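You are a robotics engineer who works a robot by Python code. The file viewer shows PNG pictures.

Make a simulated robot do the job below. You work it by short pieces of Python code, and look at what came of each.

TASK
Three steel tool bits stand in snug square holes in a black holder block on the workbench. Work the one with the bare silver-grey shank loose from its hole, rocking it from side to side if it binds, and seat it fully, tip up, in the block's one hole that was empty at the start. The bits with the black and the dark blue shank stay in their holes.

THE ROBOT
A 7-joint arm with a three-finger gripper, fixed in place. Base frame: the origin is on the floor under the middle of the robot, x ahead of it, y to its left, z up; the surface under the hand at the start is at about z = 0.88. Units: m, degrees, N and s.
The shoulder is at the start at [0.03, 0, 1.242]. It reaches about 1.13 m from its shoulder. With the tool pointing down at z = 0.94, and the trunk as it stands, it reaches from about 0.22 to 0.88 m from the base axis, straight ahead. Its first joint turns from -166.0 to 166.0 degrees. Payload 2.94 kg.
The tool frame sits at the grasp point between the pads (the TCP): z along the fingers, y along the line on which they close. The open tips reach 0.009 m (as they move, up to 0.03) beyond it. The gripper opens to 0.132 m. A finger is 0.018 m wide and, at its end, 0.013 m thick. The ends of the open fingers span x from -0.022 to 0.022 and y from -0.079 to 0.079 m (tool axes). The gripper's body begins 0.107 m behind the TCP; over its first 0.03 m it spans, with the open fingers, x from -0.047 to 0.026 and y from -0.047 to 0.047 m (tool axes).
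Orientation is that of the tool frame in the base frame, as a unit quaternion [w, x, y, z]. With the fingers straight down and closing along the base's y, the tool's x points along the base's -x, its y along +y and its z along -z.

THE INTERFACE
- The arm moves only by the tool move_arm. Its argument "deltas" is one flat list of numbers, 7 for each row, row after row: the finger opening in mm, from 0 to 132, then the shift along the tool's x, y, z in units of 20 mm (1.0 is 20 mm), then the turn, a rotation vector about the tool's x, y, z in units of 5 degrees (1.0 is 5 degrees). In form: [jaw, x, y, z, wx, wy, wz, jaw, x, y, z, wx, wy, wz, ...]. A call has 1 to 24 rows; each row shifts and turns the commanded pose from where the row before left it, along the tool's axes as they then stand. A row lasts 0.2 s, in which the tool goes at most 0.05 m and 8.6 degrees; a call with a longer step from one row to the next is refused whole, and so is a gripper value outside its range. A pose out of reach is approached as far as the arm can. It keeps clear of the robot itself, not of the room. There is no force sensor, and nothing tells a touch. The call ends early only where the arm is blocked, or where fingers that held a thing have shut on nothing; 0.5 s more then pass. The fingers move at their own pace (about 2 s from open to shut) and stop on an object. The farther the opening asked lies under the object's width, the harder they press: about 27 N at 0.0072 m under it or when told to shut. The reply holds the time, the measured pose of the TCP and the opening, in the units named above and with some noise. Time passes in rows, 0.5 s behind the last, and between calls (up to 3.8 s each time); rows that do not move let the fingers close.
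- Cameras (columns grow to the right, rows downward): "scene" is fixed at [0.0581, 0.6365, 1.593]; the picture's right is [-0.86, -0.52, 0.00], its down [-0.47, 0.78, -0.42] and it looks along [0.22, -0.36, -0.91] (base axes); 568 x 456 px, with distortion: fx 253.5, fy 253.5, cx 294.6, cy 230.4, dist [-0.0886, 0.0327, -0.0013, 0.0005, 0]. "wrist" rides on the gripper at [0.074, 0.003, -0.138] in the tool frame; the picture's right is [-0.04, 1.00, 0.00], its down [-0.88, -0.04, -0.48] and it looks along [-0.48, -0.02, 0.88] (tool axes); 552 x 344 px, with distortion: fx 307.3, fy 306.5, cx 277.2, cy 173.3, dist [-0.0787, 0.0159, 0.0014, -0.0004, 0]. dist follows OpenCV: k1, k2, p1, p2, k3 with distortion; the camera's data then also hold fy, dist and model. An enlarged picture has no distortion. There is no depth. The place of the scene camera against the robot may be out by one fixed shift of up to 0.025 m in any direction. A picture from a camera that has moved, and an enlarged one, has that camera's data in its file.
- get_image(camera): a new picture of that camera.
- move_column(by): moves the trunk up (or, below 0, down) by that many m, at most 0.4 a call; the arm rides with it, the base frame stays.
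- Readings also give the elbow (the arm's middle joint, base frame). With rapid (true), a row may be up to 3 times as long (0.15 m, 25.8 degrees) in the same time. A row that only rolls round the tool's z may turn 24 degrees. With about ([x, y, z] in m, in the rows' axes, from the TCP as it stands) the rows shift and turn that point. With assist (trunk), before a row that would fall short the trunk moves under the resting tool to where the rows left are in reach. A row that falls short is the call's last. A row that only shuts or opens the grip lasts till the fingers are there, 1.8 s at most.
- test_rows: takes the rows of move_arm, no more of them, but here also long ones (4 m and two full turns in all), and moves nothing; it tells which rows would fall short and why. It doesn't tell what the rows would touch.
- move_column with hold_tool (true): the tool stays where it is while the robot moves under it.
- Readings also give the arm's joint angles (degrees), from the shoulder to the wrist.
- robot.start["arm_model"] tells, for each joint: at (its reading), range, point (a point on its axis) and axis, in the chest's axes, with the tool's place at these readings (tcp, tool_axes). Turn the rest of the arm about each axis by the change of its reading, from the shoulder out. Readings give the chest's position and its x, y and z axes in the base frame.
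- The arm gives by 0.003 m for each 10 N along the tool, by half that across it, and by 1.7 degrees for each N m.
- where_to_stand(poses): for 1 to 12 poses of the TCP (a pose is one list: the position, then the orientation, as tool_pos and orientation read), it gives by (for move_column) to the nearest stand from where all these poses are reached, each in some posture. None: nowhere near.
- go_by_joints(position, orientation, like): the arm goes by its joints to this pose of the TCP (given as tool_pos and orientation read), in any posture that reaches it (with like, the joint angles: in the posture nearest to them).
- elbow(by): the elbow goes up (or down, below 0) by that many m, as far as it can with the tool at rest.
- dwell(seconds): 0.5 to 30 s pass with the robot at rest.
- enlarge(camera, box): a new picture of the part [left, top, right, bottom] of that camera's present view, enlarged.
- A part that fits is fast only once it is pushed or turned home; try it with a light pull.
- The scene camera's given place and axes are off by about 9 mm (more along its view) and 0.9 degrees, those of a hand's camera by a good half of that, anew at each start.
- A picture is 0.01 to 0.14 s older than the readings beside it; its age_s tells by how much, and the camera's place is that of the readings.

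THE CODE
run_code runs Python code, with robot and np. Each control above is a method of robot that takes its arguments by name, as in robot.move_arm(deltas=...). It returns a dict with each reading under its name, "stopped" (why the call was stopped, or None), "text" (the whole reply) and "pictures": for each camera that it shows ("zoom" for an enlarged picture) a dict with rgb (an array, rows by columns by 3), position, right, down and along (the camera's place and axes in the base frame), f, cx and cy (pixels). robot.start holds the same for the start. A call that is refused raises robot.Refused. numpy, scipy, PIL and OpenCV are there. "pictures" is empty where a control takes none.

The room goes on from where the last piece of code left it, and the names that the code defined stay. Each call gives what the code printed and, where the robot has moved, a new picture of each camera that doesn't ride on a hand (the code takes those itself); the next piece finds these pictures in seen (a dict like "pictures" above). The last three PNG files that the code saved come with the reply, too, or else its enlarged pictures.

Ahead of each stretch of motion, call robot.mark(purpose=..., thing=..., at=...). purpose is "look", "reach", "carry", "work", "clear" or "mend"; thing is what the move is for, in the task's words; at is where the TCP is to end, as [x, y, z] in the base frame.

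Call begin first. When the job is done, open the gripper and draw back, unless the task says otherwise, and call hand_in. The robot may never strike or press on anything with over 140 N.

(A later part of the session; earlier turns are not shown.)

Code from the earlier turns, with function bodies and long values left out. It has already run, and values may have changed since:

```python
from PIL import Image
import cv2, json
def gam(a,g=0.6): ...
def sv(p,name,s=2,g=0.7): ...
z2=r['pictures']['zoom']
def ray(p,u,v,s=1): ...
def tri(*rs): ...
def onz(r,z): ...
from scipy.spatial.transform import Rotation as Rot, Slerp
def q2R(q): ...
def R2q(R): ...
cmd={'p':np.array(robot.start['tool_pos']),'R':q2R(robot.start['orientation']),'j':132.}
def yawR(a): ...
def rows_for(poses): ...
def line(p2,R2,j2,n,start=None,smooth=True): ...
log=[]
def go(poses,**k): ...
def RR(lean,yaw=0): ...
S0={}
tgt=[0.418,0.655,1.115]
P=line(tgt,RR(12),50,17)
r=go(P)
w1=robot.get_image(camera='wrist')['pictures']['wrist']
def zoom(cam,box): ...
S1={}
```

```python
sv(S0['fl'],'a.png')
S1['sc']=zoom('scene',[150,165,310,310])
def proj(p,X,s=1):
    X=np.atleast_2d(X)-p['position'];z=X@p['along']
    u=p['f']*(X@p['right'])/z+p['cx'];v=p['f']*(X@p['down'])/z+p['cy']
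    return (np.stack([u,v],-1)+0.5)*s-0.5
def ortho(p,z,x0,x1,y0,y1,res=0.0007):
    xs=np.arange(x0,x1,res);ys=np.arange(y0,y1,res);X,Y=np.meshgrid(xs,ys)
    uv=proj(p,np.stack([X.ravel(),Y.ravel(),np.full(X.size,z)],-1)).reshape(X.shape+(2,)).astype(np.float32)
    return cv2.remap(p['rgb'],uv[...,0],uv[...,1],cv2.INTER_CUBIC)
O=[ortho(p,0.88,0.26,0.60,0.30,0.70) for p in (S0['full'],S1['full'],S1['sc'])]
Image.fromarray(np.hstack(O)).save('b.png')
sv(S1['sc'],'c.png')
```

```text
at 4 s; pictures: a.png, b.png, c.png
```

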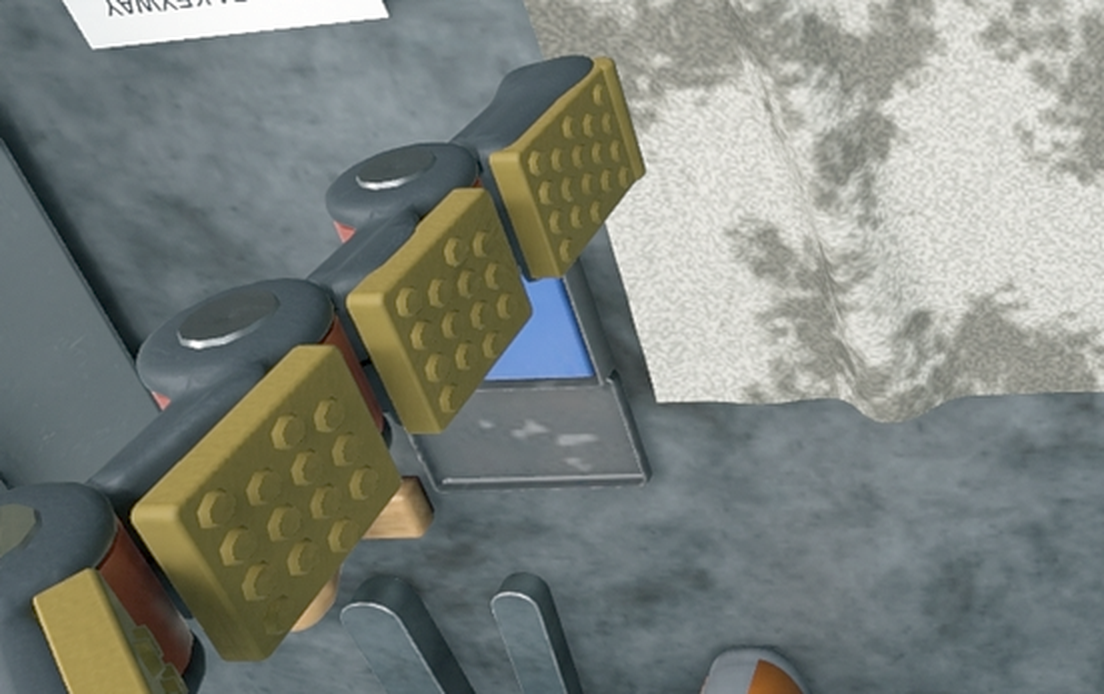

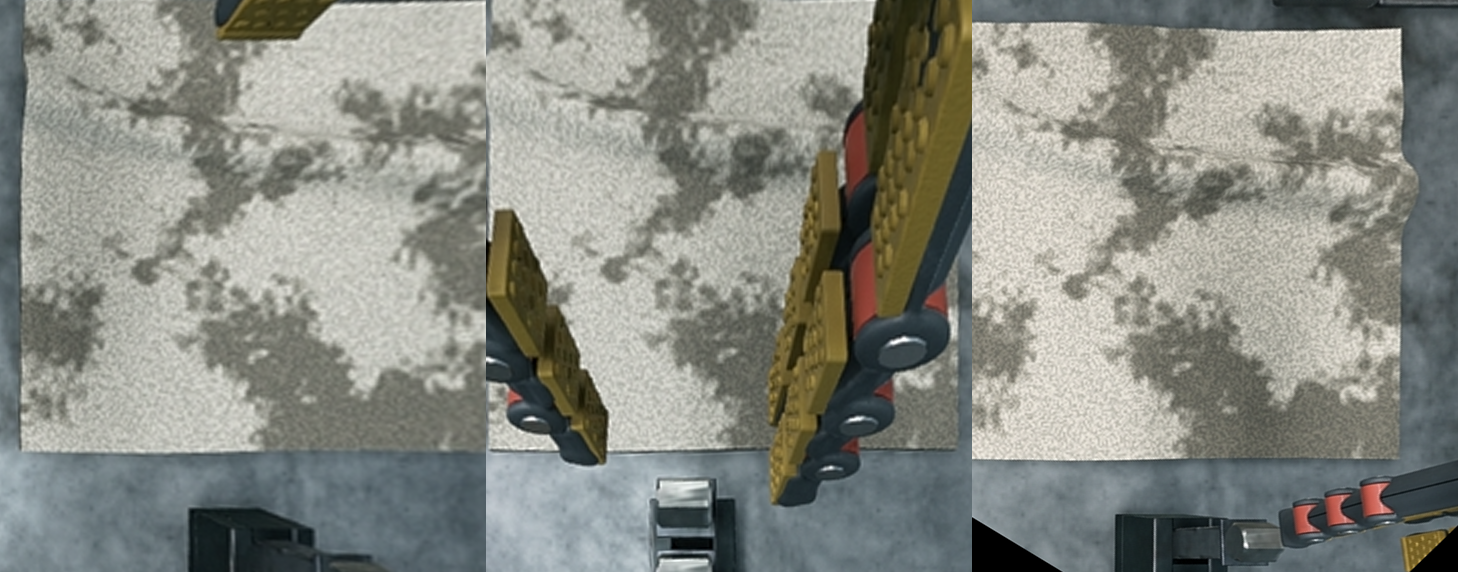

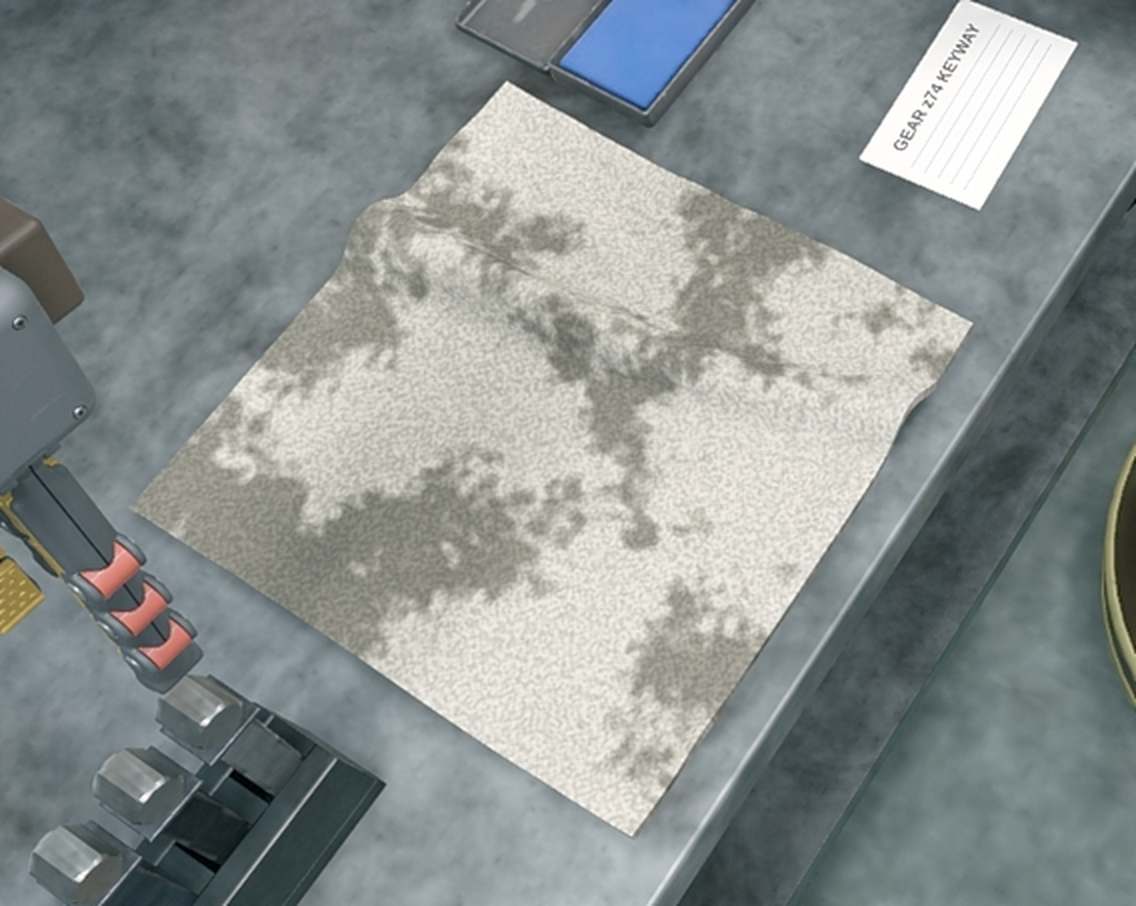

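```python
from scipy.optimize import least_squares
# matches on the cloth
G=[cv2.GaussianBlur(cv2.cvtColor(o,cv2.COLOR_RGB2GRAY),(0,0),1.5).astype(np.float32) for o in O]
obs=[] # (name, pic, kind, u, v (2x), sigma)
def sub(m):
    _,v,_,(x,y)=cv2.minMaxLoc(m)
    if not(0<x<m.shape[1]-1 and 0<y<m.shape[0]-1): return 0,x,y
    f=lambda a,b,c:(a-c)/(2*(a-2*b+c))
    return v,x+f(*m[y,x-1:x+2]),y+f(*m[y-1:y+2,x])
n=0;h=22
for y in range(30,440,36):
  for x in range(50,470,36):
    T=G[0][y-h:y+h+1,x-h:x+h+1]
    if T.std()<14 or T.shape!=(2*h+1,2*h+1) or 70<y<200: continue
    found=[]
    for k,(dx,dy) in ((1,(-19,-2)),(2,(-42,14))):
        x0=max(0,x+dx-h-18);y0=max(0,y+dy-h-18);I=G[k][y0:y+dy+h+19,x0:x+dx+h+19]
        if min(I.shape)<2*h+4: continue
        v,mx,my=sub(cv2.matchTemplate(I,T,cv2.TM_CCOEFF_NORMED))
        if v>0.95: found.append((k,x0+mx+h,y0+my+h))
    if found:
        for k,a,b in [(0,x,y)]+found:
            p=(S0['full'],S1['full'],S1['sc'])[k];uv=proj(p,[0.26+a*.0007,0.30+b*.0007,0.88],2)[0]
            obs.append((f'c{n}',p,'wws'[k],uv[0],uv[1],0.5))
        n+=1
print(n,len(obs))
A,Ba,Bb,C=z2,S1['a'],S1['b'],S1['s']
man={'s--':[(A,361,426),(Ba,379,624),(C,688,143)],'s-+':[(A,524,428),(Ba,352,258),(C,590,258)],'s+-':[(A,351,559),(Ba,735,609),(C,584,74)],'s++':[(Ba,720,241),(C,485,187)],
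'k--':[(A,553,418),(Ba,350,175),(C,573,290)],'k+-':[(A,539,553),(Ba,717,160),(C,468,218)],'k-+':[(Bb,386,675),(C,469,408)],'k++':[(Bb,750,659),(C,362,335)],
'b--':[(Bb,383,590),(C,449,443)],'b+-':[(Bb,748,574),(C,346,367)],'b-+':[(Bb,351,178),(C,343,567)],'b++':[(Bb,734,159),(C,236,488)],
'T--':[(A,305,218),(Ba,328,501),(C,841,244)],'T+-':[(A,290,428),(Ba,846,479),(C,676,131)],'B--':[(A,253,105),(C,941,293)]}
for k,l in man.items():
    for p,u,v in l: obs.append((k,p,'s' if p is C else 'w',u,v,2.0))
def fix(p,c):
    M=np.stack([p['right'],p['down'],p['along']],1);U,_,Vt=np.linalg.svd(M);M=U@Vt
    M2=M@Rot.from_rotvec(c[3:6]).as_matrix();q=dict(p)
    q['position']=p['position']+M@c[:3];q['right'],q['down'],q['along']=M2.T;return q
p0,R0=np.array(robot.start['tool_pos']),q2R(robot.start['orientation'])
p1,R1=np.array(log[0]['tool_pos']),q2R(log[0]['orientation'])
def fingerobs(e):
    g0,z0_,g1,z1_=e
    L=[(S0['fr'],'w',p0,R0,(.022,g0,z0_),458,84),(S0['fr'],'w',p0,R0,(.004,g0,z0_),440,208),(S0['fr'],'w',p0,R0,(-.004,g0,z0_),431,254),(S0['fr'],'w',p0,R0,(-.022,g0,z0_),416,362),
       (S0['fl'],'w',p0,R0,(.009,-g0,z0_),611,58),(S0['fl'],'w',p0,R0,(-.009,-g0,z0_),646,175),
       (S1['f'],'w',p1,R1,(.009,-g1,z1_),300,238),(S1['f'],'w',p1,R1,(-.009,-g1,z1_),320,387),(S1['f'],'w',p1,R1,(.022,g1,z1_),772,102),(S1['f'],'w',p1,R1,(-.004,g1,z1_),771,328),(S1['f'],'w',p1,R1,(-.022,g1,z1_),770,467),
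       (S1['s2'],'s',p1,R1,(.022,g1,z1_),417,464),(S1['s2'],'s',p1,R1,(.004,g1,z1_),484,405)]
    return L
def BA(obs,x0=None):
    names=sorted({o[0] for o in obs});idx={k:i for i,k in enumerate(names)}
    X0=np.array([tri(*[ray(o[1],o[3],o[4],2) for o in obs if o[0]==k])[0] for k in names])
    pics={id(o[1]):(o[1],o[2]) for o in obs}
    grp={k:[o for o in obs if id(o[1])==k] for k in pics}
    def res(x):
        c={'w':x[:6],'s':x[6:12]};X=x[16:].reshape(-1,3);out=[]
        for k,(p,kind) in pics.items():
            g=grp[k];uv=proj(fix(p,c[kind]),X[[idx[o[0]] for o in g]],2)
            out.append(((uv-np.array([o[3:5] for o in g]))/np.array([o[5] for o in g])[:,None]).ravel())
        for p,kind,pp,R,t,u,v in fingerobs(x[12:16]):
            out.append((proj(fix(p,c[kind]),pp+R.apply(t),2)[0]-(u,v))/4)
        out+=[x[:3]/.005,x[3:6]/.009,x[6:9]/.025,x[9:12]/.016,(x[12:16]-[.066,.008,.0252,.027])/[.002,.002,.001,.005]]
        return np.concatenate(out)
    x=np.concatenate([np.zeros(12),[.066,.008,.025,.027],X0.ravel()])
    s=least_squares(res,x,loss='soft_l1',x_scale=0.01)
    sd=np.sqrt(np.diag(np.linalg.inv(s.jac.T@s.jac)))
    print('rms',np.sqrt(np.mean(s.fun**2)),'\nw',s.x[:6],sd[:6],'\ns',s.x[6:12],sd[6:12],'\nfing',s.x[12:16]);print(s.fun[-42:-16])
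    return s.x[:6],s.x[6:12],{k:s.x[16:].reshape(-1,3)[i] for k,i in idx.items()}
cw,cs,PT=BA(obs)
for k in man: print(k,PT[k])
cl=np.array([v for k,v in PT.items() if k[0]=='c']);print(cl[:,2].mean(),cl[:,2].std(),np.linalg.lstsq(np.c_[cl[:,:2],np.ones(len(cl))],cl[:,2],rcond=None)[0])
```

```text
47 119
rms 0.586111151044109 
w [ 0.0059 -0.0052  0.0007  0.0044 -0.0023  0.0025] [0.0004 0.0009 0.0022 0.0023 0.0012 0.0025] 
s [-0.0003 -0.0195 -0.0219 -0.0063 -0.0107  0.0104] [0.0027 0.002  0.0033 0.0027 0.0031 0.0025] 
fing [0.0666 0.0085 0.0252 0.0252]
[ 0.4075  0.8191  0.378  -0.4493  0.7668  0.268   0.6292 -1.2139  5.1496
  1.3962  4.4989  0.1018 -0.5345  0.0044 -0.2232 -0.2237 -0.4641 -0.6432
 -0.5658 -0.2396 -0.5321  0.0023 -2.4849  0.138  -2.5677 -0.1562]
s-- [0.3982 0.6588 0.9974]
s-+ [0.3983 0.6874 0.9993]
s+- [0.4267 0.6589 0.9978]
s++ [0.4267 0.6874 0.9994]
k-- [0.3983 0.6936 0.9965]
k+- [0.4267 0.6936 0.9978]
k-+ [0.3984 0.7218 0.9999]
k++ [0.4267 0.7217 1.0006]
b-- [0.3984 0.7283 0.998 ]
b+- [0.4268 0.7282 0.9976]
b-+ [0.3984 0.7566 1.0003]
b++ [0.4269 0.7566 1.0005]
T-- [0.3872 0.6614 0.9342]
T+- [0.438  0.6612 0.9328]
B-- [0.3858 0.6612 0.8775]
0.877125854487397 0.0017287988470079446 [-0.001  -0.0084  0.8817]
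at 4 s; pictures: none, as the robot has not moved
```

```python
def plane(p,o,a,b,ra,rb,res=0.0002,grid=0.01,g=0.55):
    As=np.arange(ra[0],ra[1],res);Bs=np.arange(rb[1],rb[0],-res);X,Y=np.meshgrid(As,Bs)
    W=np.array(o)+X.reshape(-1,1)*np.array(a)+Y.reshape(-1,1)*np.array(b)
    uv=proj(p,W).reshape(X.shape+(2,)).astype(np.float32)
    im=gam(cv2.remap(p['rgb'],uv[...,0],uv[...,1],cv2.INTER_CUBIC),g).copy();ov=im.copy()
    for t in np.arange(np.ceil(ra[0]/grid)*grid,ra[1],grid):
        c=int(round((t-ra[0])/res));cv2.line(ov,(c,0),(c,im.shape[0]),(255,255,0),1);cv2.putText(im,'%d'%round(t*1000),(c+1,12),0,0.4,(255,0,0),1);cv2.putText(ov,'%d'%round(t*1000),(c+1,12),0,0.4,(255,0,0),1)
    for t in np.arange(np.ceil(rb[0]/grid)*grid,rb[1],grid):
        c=int(round((rb[1]-t)/res));cv2.line(ov,(0,c),(im.shape[1],c),(255,255,0),1);cv2.putText(im,'%d'%round(t*1000),(1,c-2),0,0.4,(255,0,0),1);cv2.putText(ov,'%d'%round(t*1000),(1,c-2),0,0.4,(255,0,0),1)
    return cv2.addWeighted(im,0.7,ov,0.3,0)
ex,ey,ez=np.eye(3)
Af,Cf=fix(A,cw),fix(C,cs)
Image.fromarray(np.hstack([plane(Af,[0.402,0,0],ey,ez,(0.65,0.73),(0.87,1.04)),plane(Cf,[0.402,0,0],ey,ez,(0.65,0.81),(0.87,1.04))])).save('a.png')
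Image.fromarray(np.hstack([plane(p,[0,0,0.934],ex,ey,(0.375,0.45),(0.65,0.815)) for p in (Cf,Af,fix(S1['b'],cw))])).save('b.png')
```

```text
at 4 s; pictures: a.png, b.png
```

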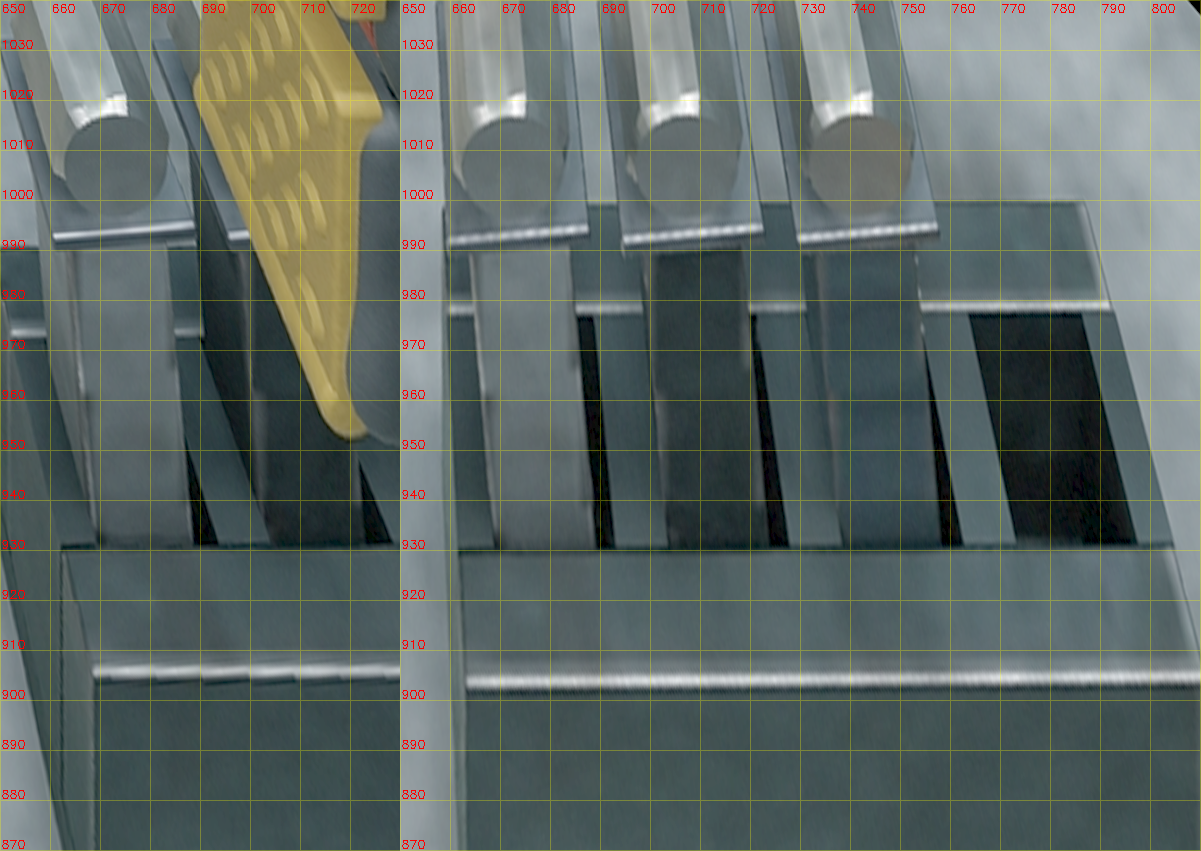

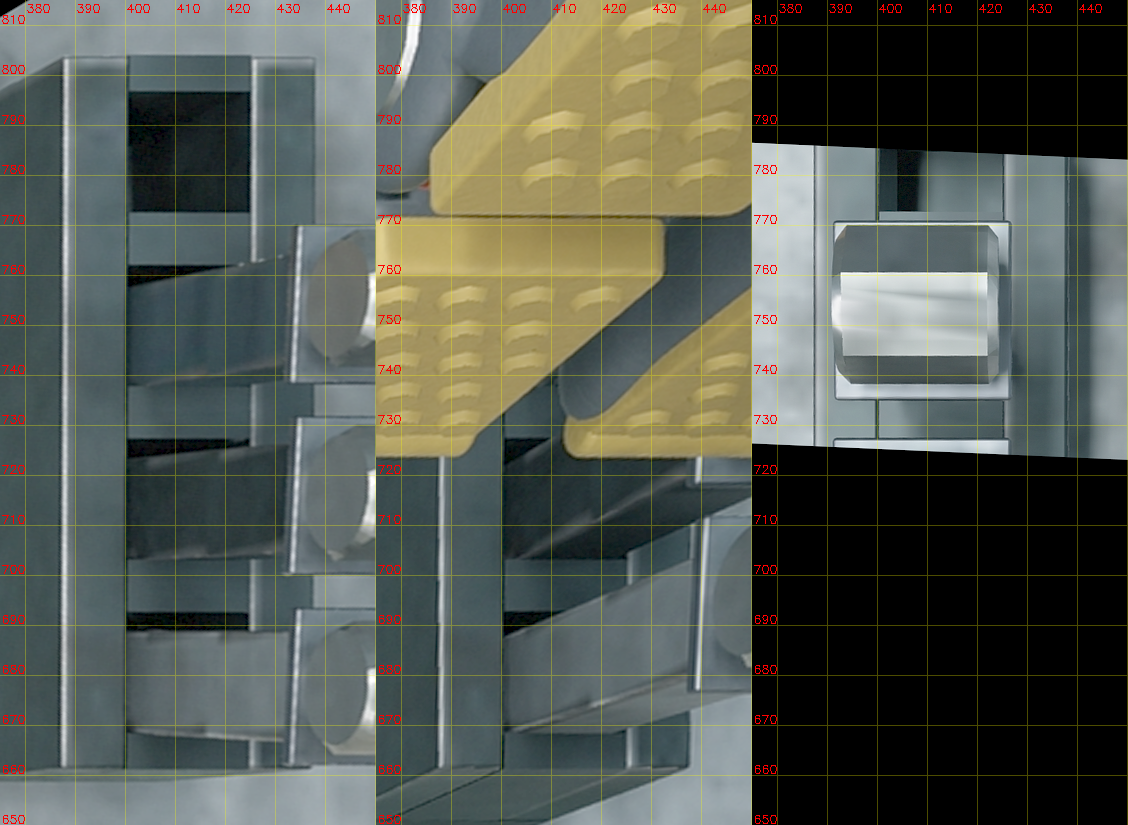

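```python
F=fix(S1['f'],cw);M=R1.as_matrix()
im1=plane(F,p1+M[:,0]*0.022,M[:,1],-M[:,2],(0.0,0.06),(-0.04,0.04),res=0.00015)
im2=plane(F,p1+M[:,0]*0.009,M[:,1],-M[:,2],(-0.06,0.0),(-0.04,0.04),res=0.00015)
M0=R0.as_matrix()
im3=plane(fix(S0['fr'],cw),p0+M0[:,0]*0.022,M0[:,1],-M0[:,2],(0.04,0.10),(-0.02,0.06),res=0.00015)
Image.fromarray(np.hstack([im2,im1,im3])).save('a.png')
Image.fromarray(np.hstack([plane(fix(S1['a'],cw),[0,0,1.012],ex,ey,(0.39,0.44),(0.65,0.70),res=0.0001,grid=0.005),plane(Cf,[0.400,0,0],ey,ez,(0.65,0.70),(0.98,1.03),res=0.0001,grid=0.005)[:500],plane(Af,[0.400,0,0],ey,ez,(0.65,0.70),(0.98,1.03),res=0.0001,grid=0.005)[:500]])).save('b.png')
```

```text
at 4 s; pictures: a.png, b.png
```

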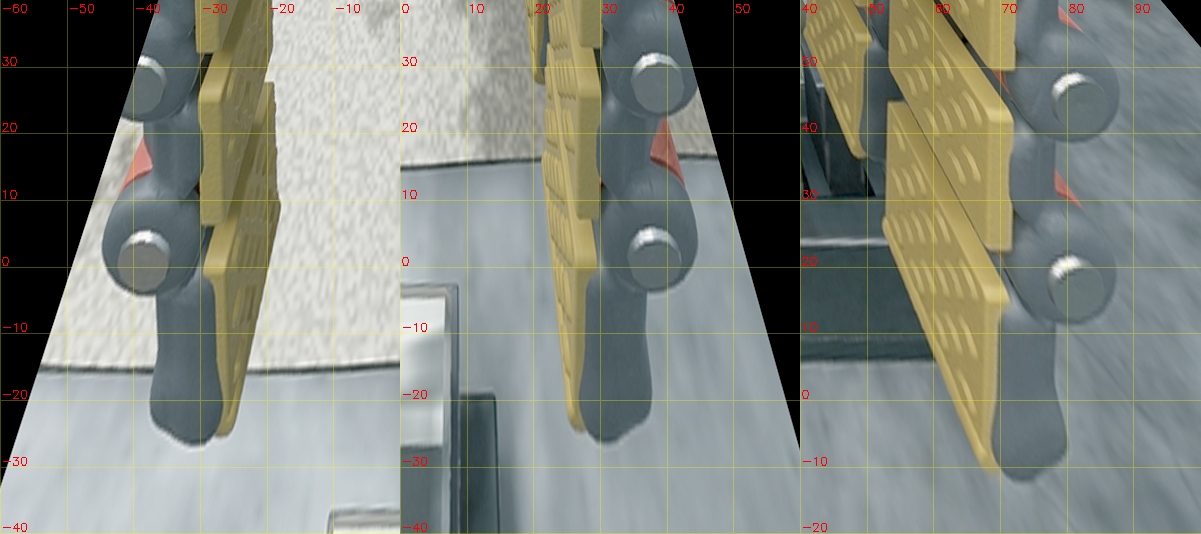

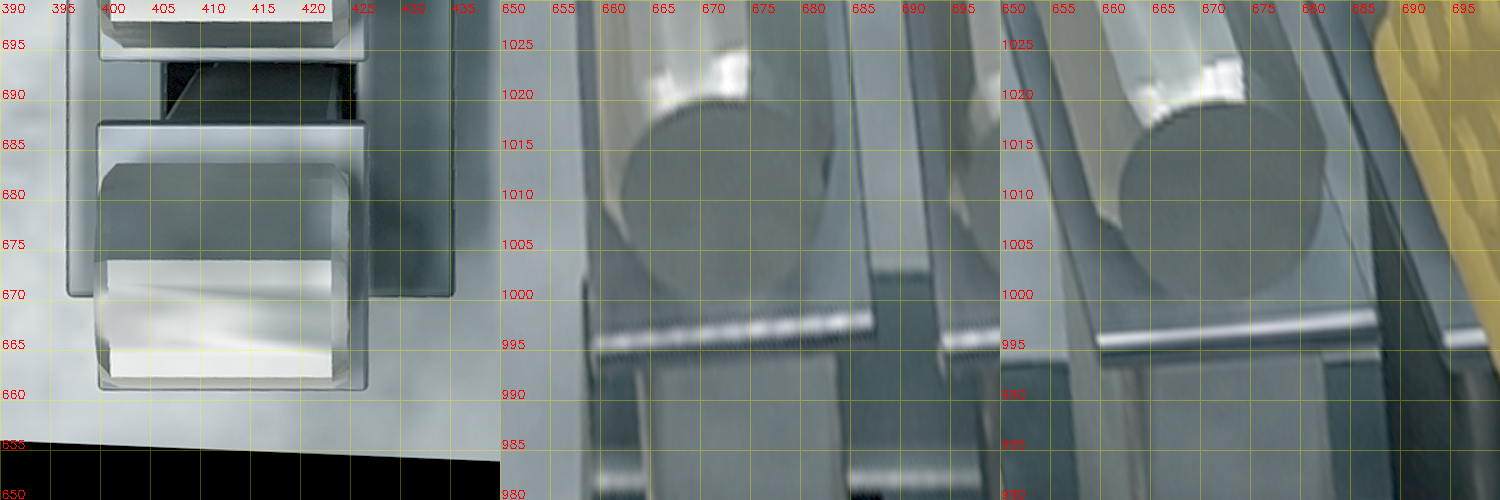

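```python
tgt=np.array([0.4124,0.6645,1.0295])
robot.mark(purpose='reach',thing='tool bit with the silver-grey shank',at=tgt.tolist())
r=go(line(tgt,RR(13.5,-0.15),40,8))
def snap(boxes=None):
    S={}
    r=robot.enlarge(camera='wrist',box=[195,85,335,195]);S['w']=r['pictures']['zoom']
    S['full']=zoom('wrist',[0,0,552,344]);S['s']=zoom('scene',[138,268,204,338])
    S['p']=np.array(log[-1]['tool_pos']);S['R']=q2R(log[-1]['orientation'])
    return S
S2=snap();sv(S2['w'],'a.png');sv(S2['s'],'b.png');sv(S2['full'],'c.png')
```

```text
t 6.3 stopped None pos [0.4106, 0.6636, 1.0311] gap 0.0404 err mm [-1.8 -0.9  1.6] err deg [ 0.1371 -0.1515  0.0505]
at 6 s; pictures: scene, a.png, b.png, c.png
```

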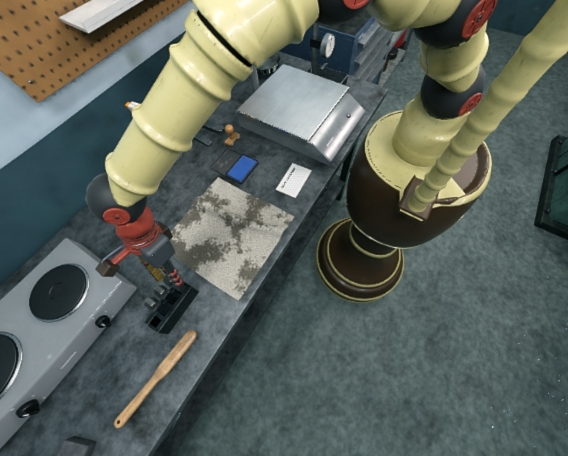

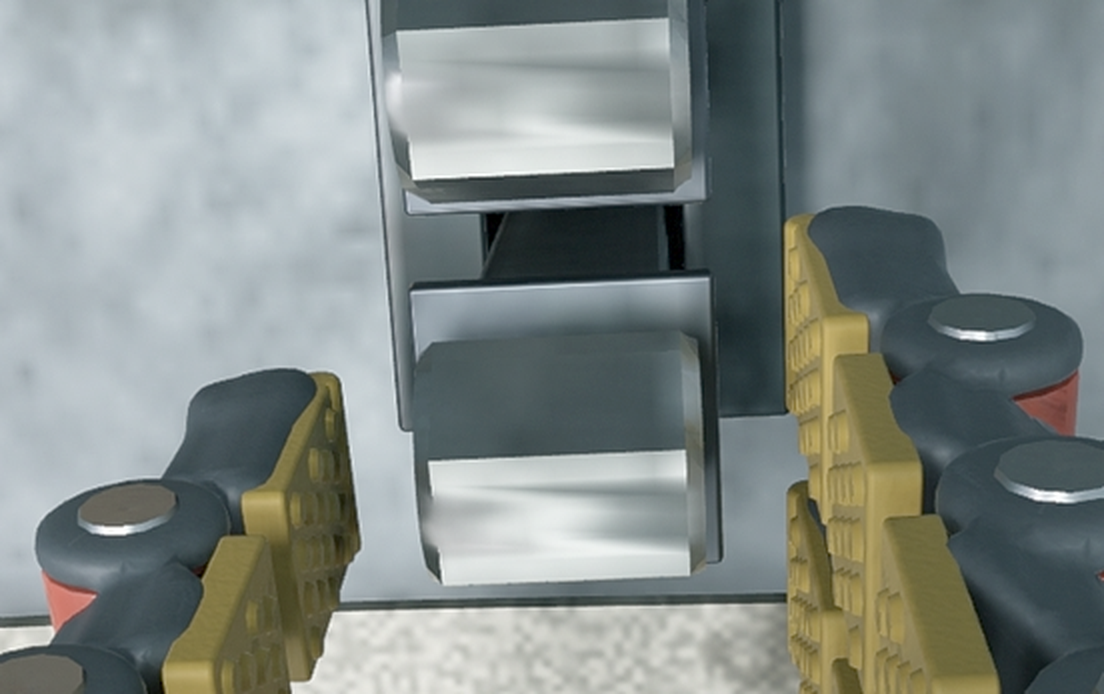

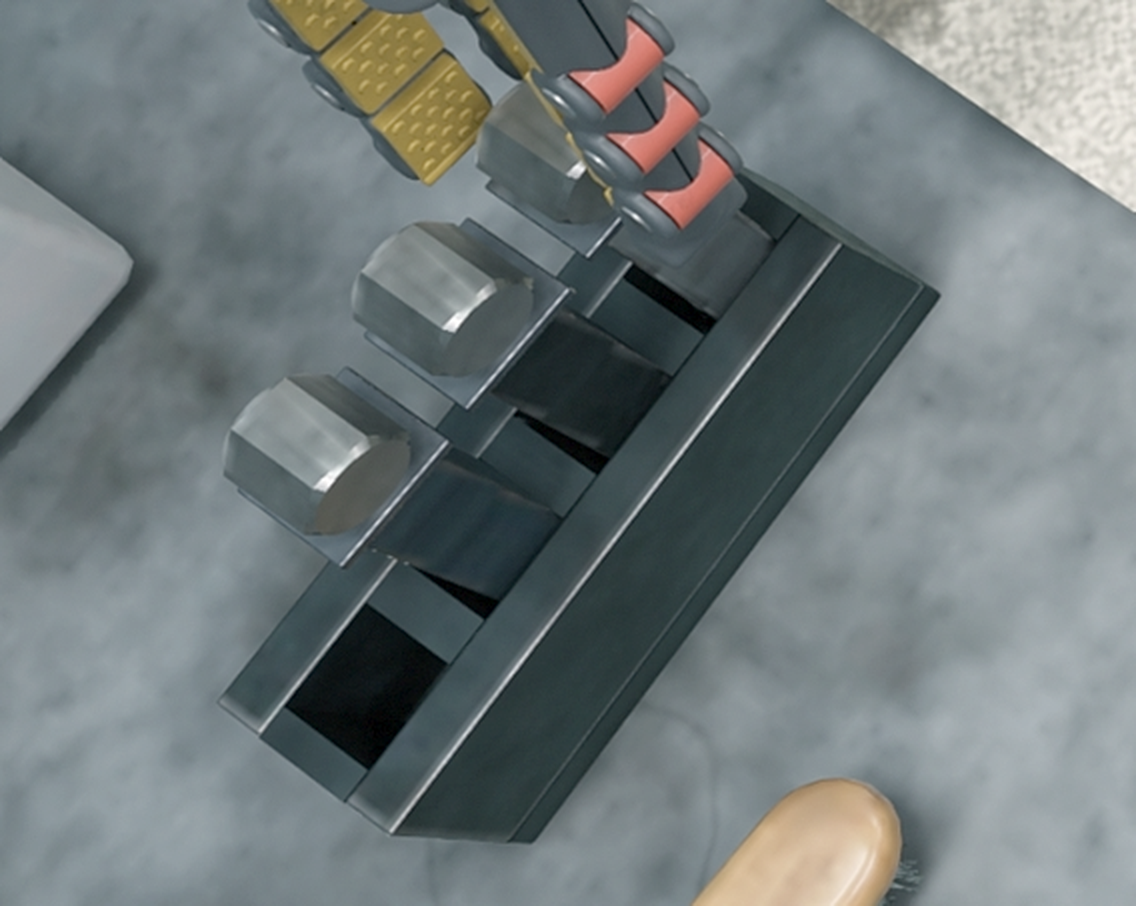

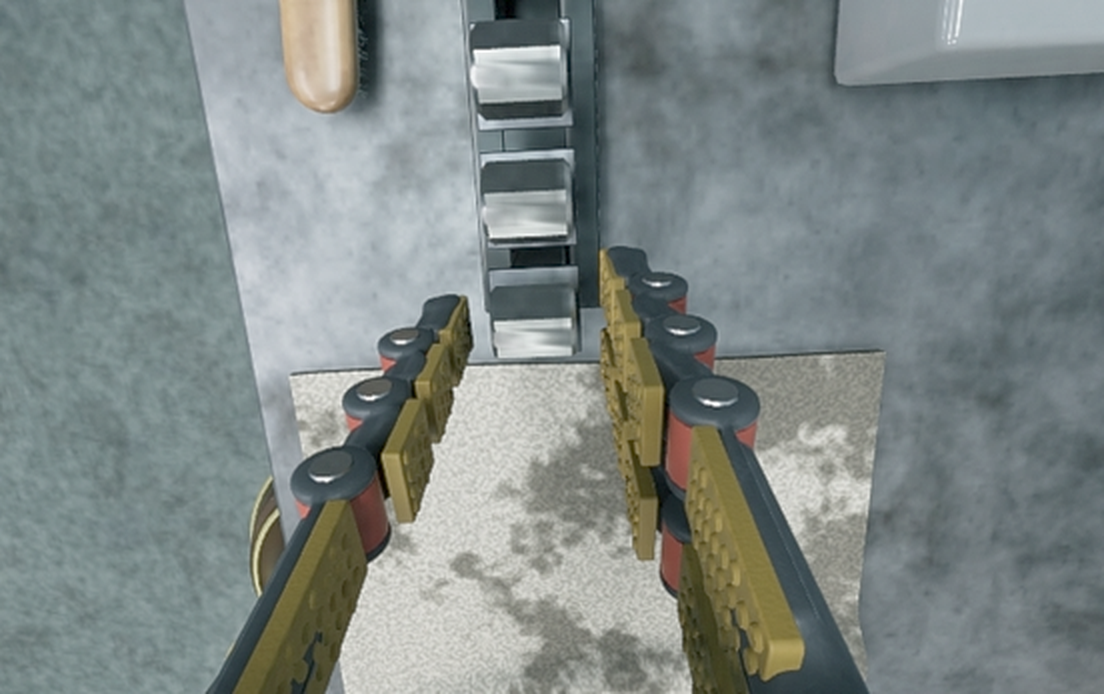

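```python
W=S2['w']
pts={'s-+':(410,284),'s++':(712,269),'s+-':(724,561),'k--':(405,216),'k+-':(708,202),'T--':(399,432)}
Wf=fix(W,cw)
for k,v in pts.items(): print(k,proj(Wf,PT[k],2)[0],v)
# pose of this wrist view by the known points (translation only, plus full-view points)
def fitT(L):
    def f(t):
        o=[]
        for p,X,uv in L:
            q=dict(p);q['position']=p['position']+t;o.append(proj(q,X,2)[0]-uv)
        return np.concatenate(o)
    s=least_squares(f,np.zeros(3),x_scale=0.001);return s.x,s.fun
t,f_=fitT([(Wf,PT[k],v) for k,v in pts.items()]);print(t,f_)
Wt=dict(Wf);Wt['position']=Wf['position']+t
Sf=fix(S2['s'],cs)
X,e=tri(ray(Wt,785,218,2),ray(Sf,430,186,2));print('finger A outer tip',X,e,S2['R'].inv().apply(X-S2['p']-t))
print('head in tool',S2['R'].inv().apply(np.array([0.4124,0.672,1.0097])-S2['p']-t))
print(W['position'],S2['full']['position'])
for i in range(3):
    r=robot.get_image(camera='wrist');print(r['text'],r['pictures']['wrist']['position'])
```

```text
s-+ [422.591  290.6071] (410, 284)
s++ [723.1537 275.7311] (712, 269)
s+- [732.7239 564.1407] (724, 561)
k-- [420.9456 222.0871] (405, 216)
k+- [719.7844 208.7094] (708, 202)
T-- [409.9646 435.7562] (399, 432)
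[ 0.0011 -0.0008 -0.0019] [-1.6738  0.416   0.2172  0.3488 -1.6027  0.1502  1.7531 -0.828   0.8113
 -0.4265  0.6029  0.474 ]
finger A outer tip [0.4333 0.6922 1.0051] [np.float64(7.284033882227524e-05), np.float64(7.284033882223545e-05)] [0.023  0.0215 0.0304]
head in tool [0.0044 0.0007 0.0212]
[0.4143 0.7027 1.1824] [0.4143 0.7027 1.1824]
taken [0.4143 0.7027 1.1824]
taken [0.4143 0.7027 1.1824]
taken [0.4143 0.7027 1.1824]
at 6 s; pictures: none, as the robot has not moved
```

```python
tgt=cmd['p']+[0.0002,0.001,0.0033]
robot.mark(purpose='reach',thing='tool bit with the silver-grey shank',at=tgt.tolist())
r=go([(tgt,cmd['R'],34),(tgt,cmd['R'],0),(tgt,cmd['R'],0)])
S3=snap();sv(S3['w'],'a.png');sv(S3['s'],'b.png')
```

```text
t 7.6 stopped None pos [0.4111, 0.6641, 1.0344] gap 0.0238 err mm [-1.5 -1.4  1.6] err deg [ 0.0568 -0.071   0.0601]
at 8 s; pictures: scene, a.png, b.png
```

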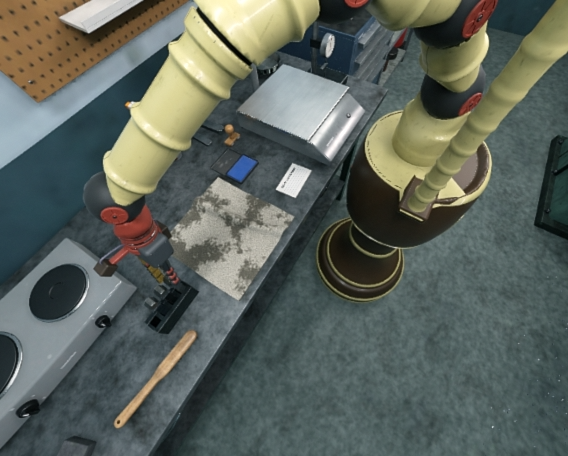

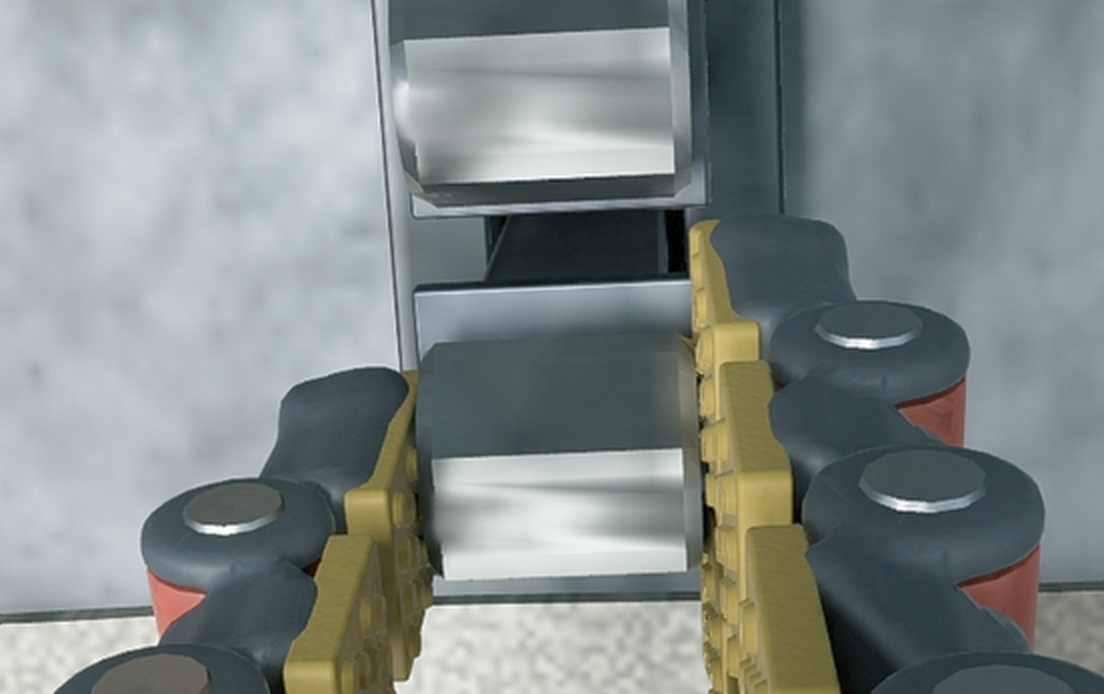

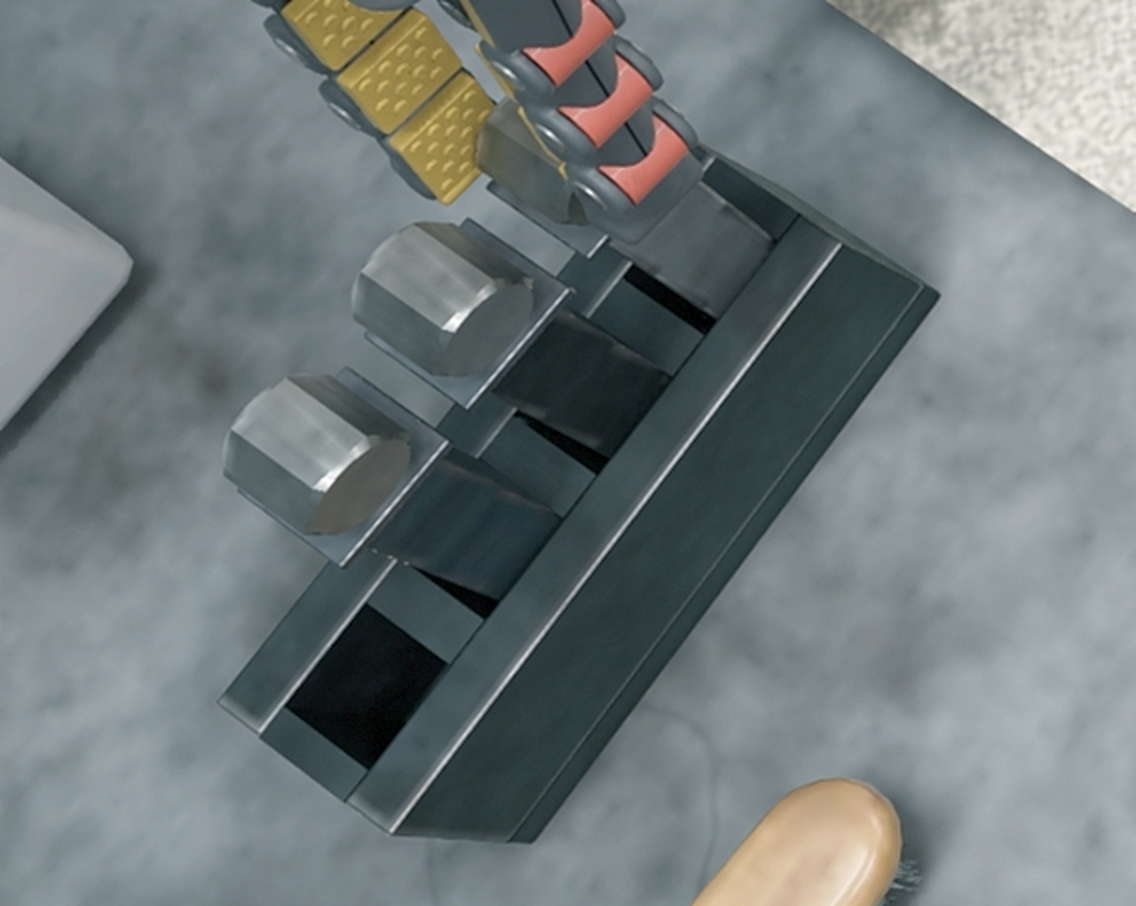

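```python
G0=(cmd['p'].copy(),cmd['R'])
def bitpose(rx,ry,d,piv=(0.4125,0.6803,0.91),rz=0,G=None):
    G=G or G0
    Q=Rot.from_rotvec([rx,ry,rz],degrees=True);piv=np.array(piv)
    return (piv+Q.apply(G[0]-piv)+np.array(d),Q*G[1],0)
P=[bitpose(-0.7,0,[0,0,0.001]),bitpose(-1.3,0,[0,-0.0002,0.003]),bitpose(-1.5,0,[0,-0.0003,0.005]),bitpose(-1.5,0,[0,-0.0004,0.007])]
robot.mark(purpose='work',thing='tool bit with the silver-grey shank',at=P[-1][0].tolist())
r=go(P)
S4=snap();sv(S4['w'],'a.png');sv(S4['s'],'b.png')
```

```text
t 8.8 stopped None pos [0.4124, 0.6665, 1.0413] gap 0.0238 err mm [-0.2    -1.8196  1.1547] err deg [ 0.0178 -0.1404 -0.0282]
at 9 s; pictures: scene, a.png, b.png
```

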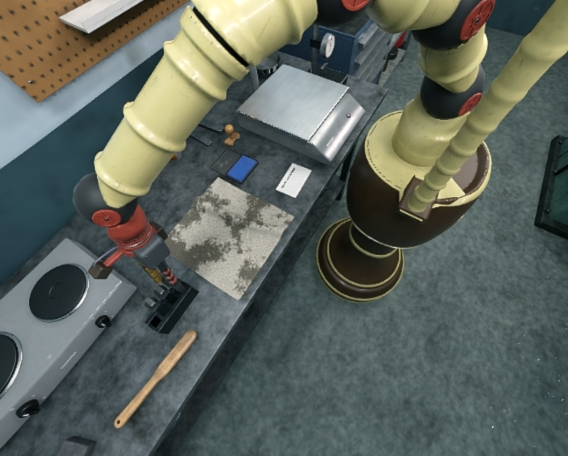

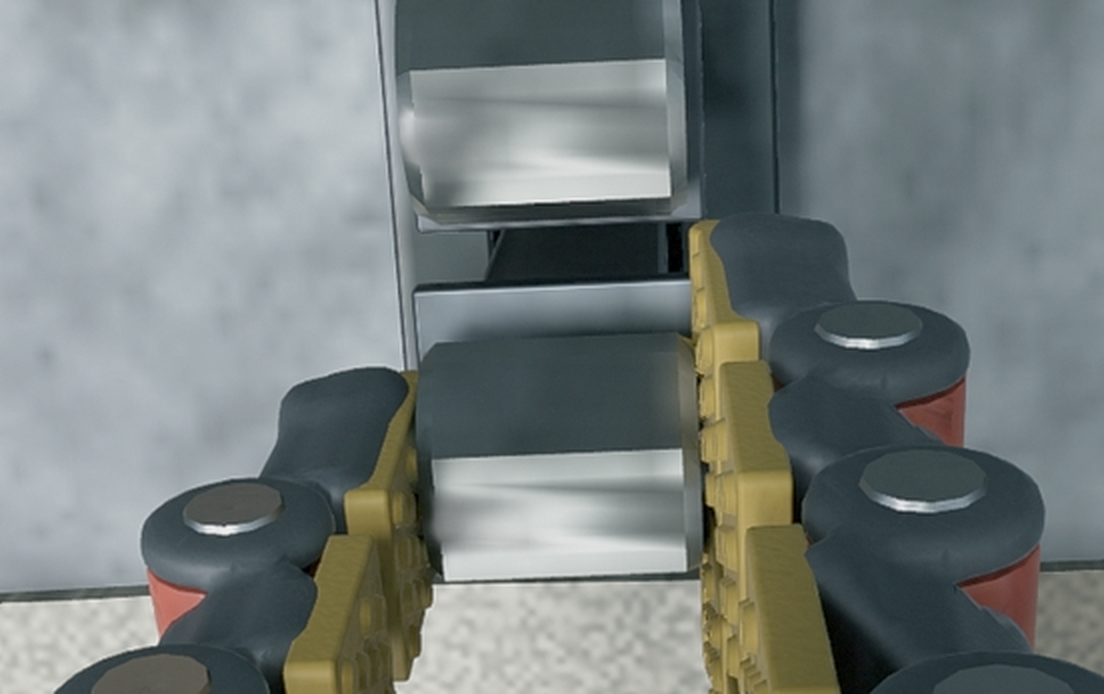

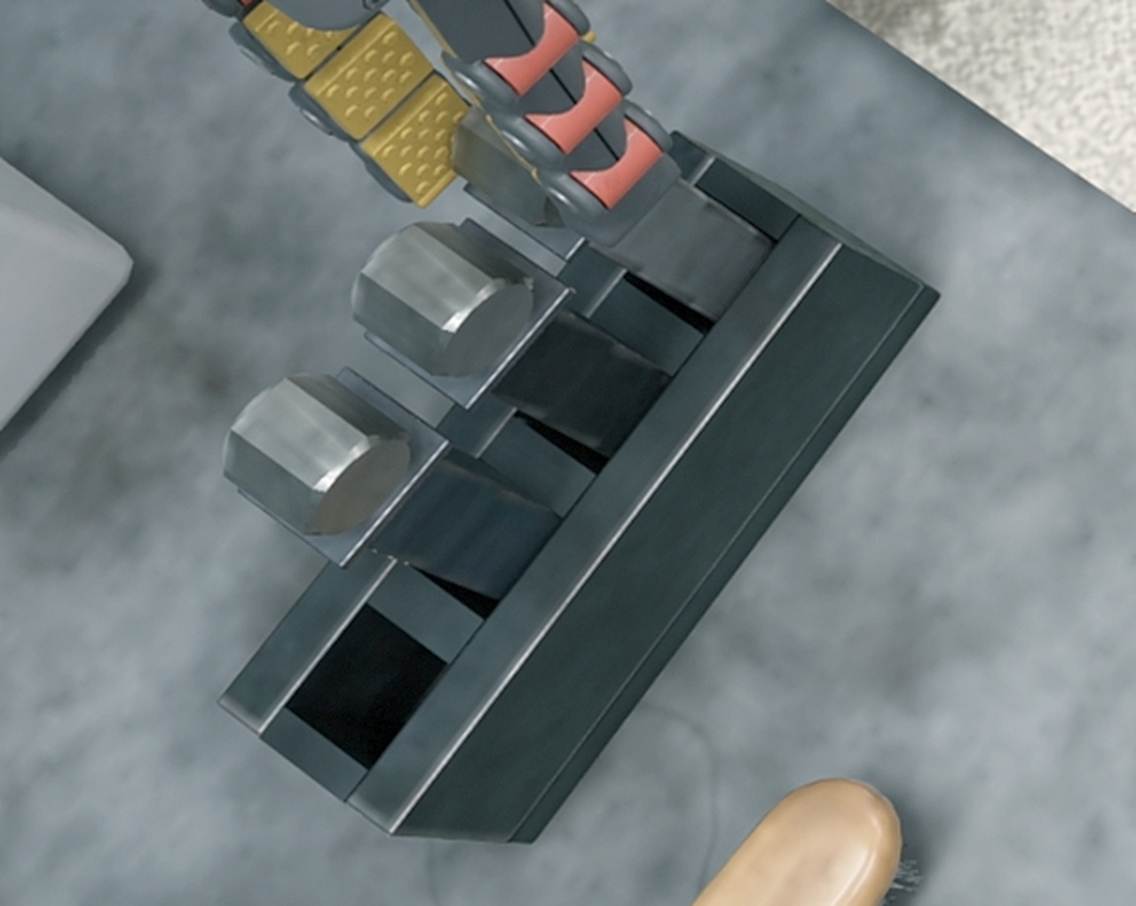

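```python
P=[bitpose(-1.6,0,[0,-0.0005,0.010]),bitpose(-1.8,0,[0,-0.0005,0.015]),bitpose(-2.3,0,[0,-0.0004,0.021]),bitpose(-2.9,0,[0,-0.0002,0.027]),bitpose(-3.2,0,[0,0,0.030])]
robot.mark(purpose='work',thing='tool bit with the silver-grey shank',at=P[-1][0].tolist())
r=go(P)
S5=snap();sv(S5['w'],'a.png');sv(S5['s'],'b.png')
```

```text
t 10.2 stopped None pos [0.4119, 0.6716, 1.0658] gap 0.0238 err mm [-0.7    -0.778   2.3653] err deg [0.2505 0.184  0.0029]
at 10 s; pictures: scene, a.png, b.png
```

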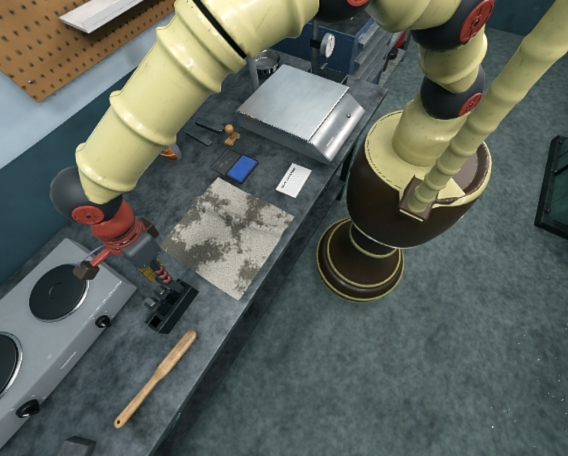

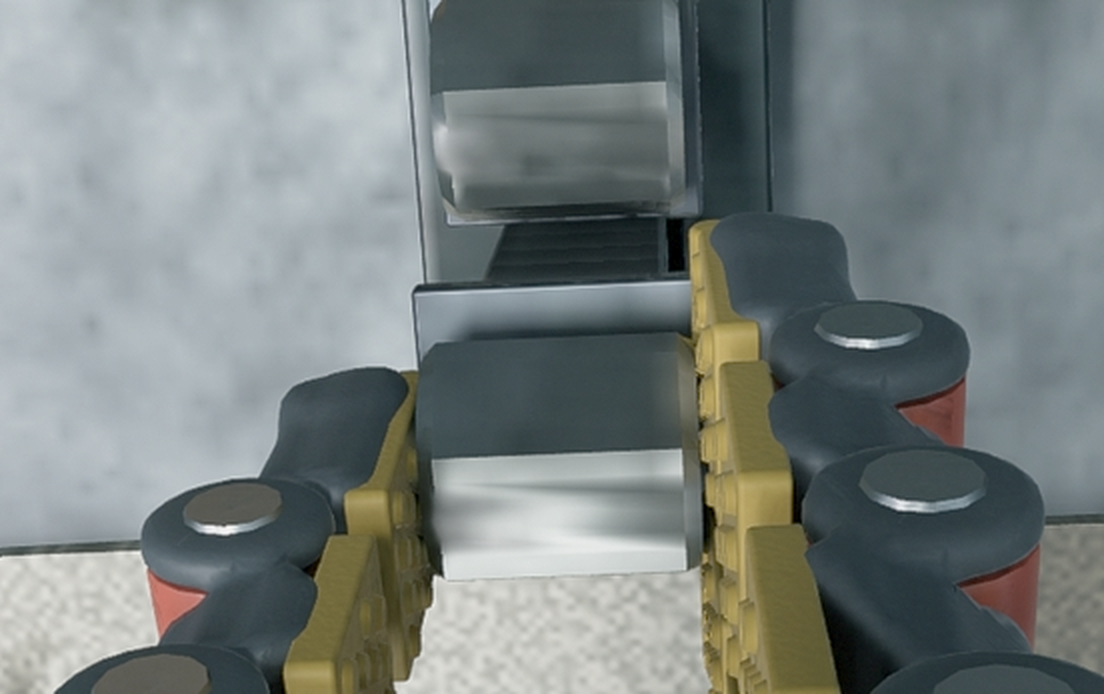

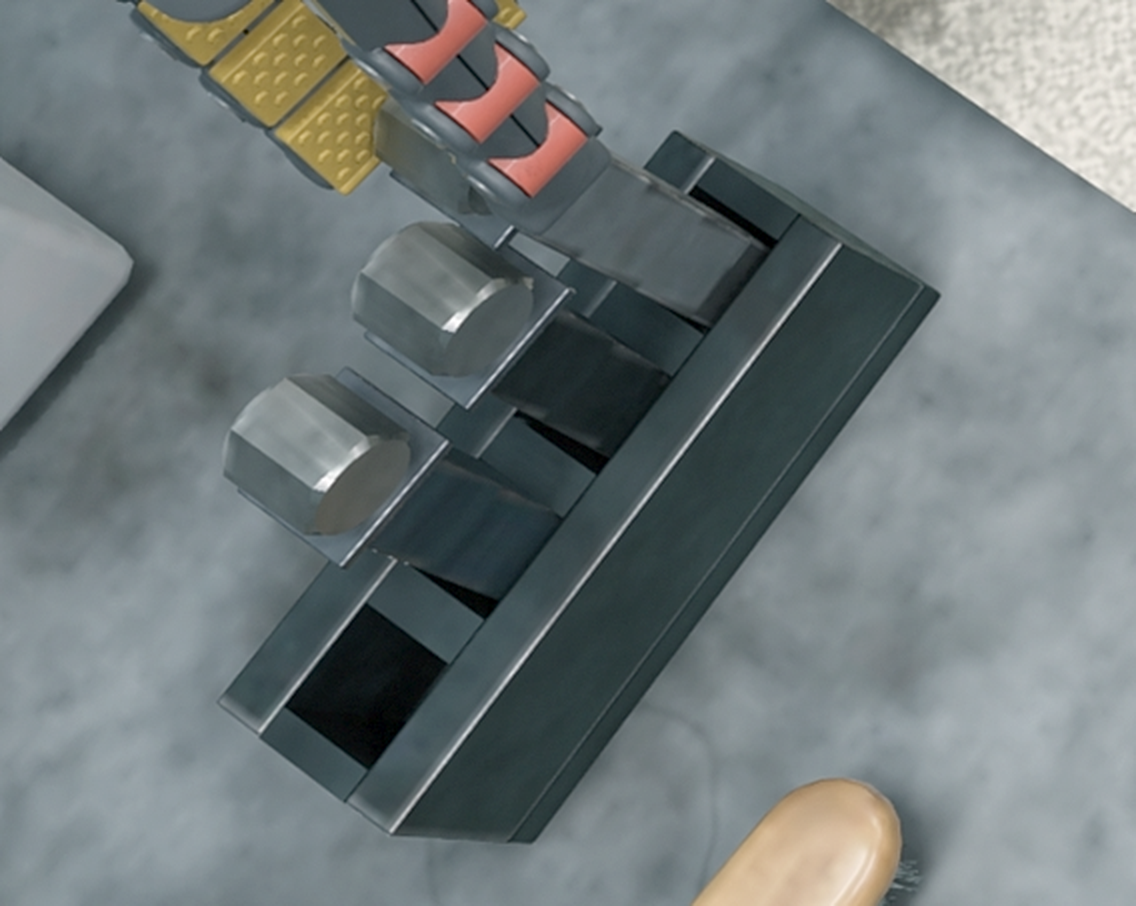

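```python
P=[bitpose(-3.5,0,[0,0,0.034]),bitpose(-4.0,0,[0,0,0.043]),bitpose(-4.4,0,[0,0,0.055]),bitpose(-4.5,0,[0,0,0.066]),bitpose(-4.5,0,[0,0,0.072])]
robot.mark(purpose='work',thing='tool bit with the silver-grey shank',at=P[-1][0].tolist())
r=go(P)
S6=snap();sv(S6['w'],'a.png');sv(S6['s'],'b.png')
Image.fromarray(plane(fix(S6['s'],cs),[0.4025,0,0],ey,ez,(0.65,0.81),(0.92,1.09))).save('c.png')
```

```text
t 11.6 stopped None pos [0.4125, 0.673, 1.108] gap 0.0238 err mm [-0.1    -2.1804  2.4174] err deg [ 0.2511 -0.1438  0.056 ]
at 12 s; pictures: scene, a.png, b.png, c.png
```

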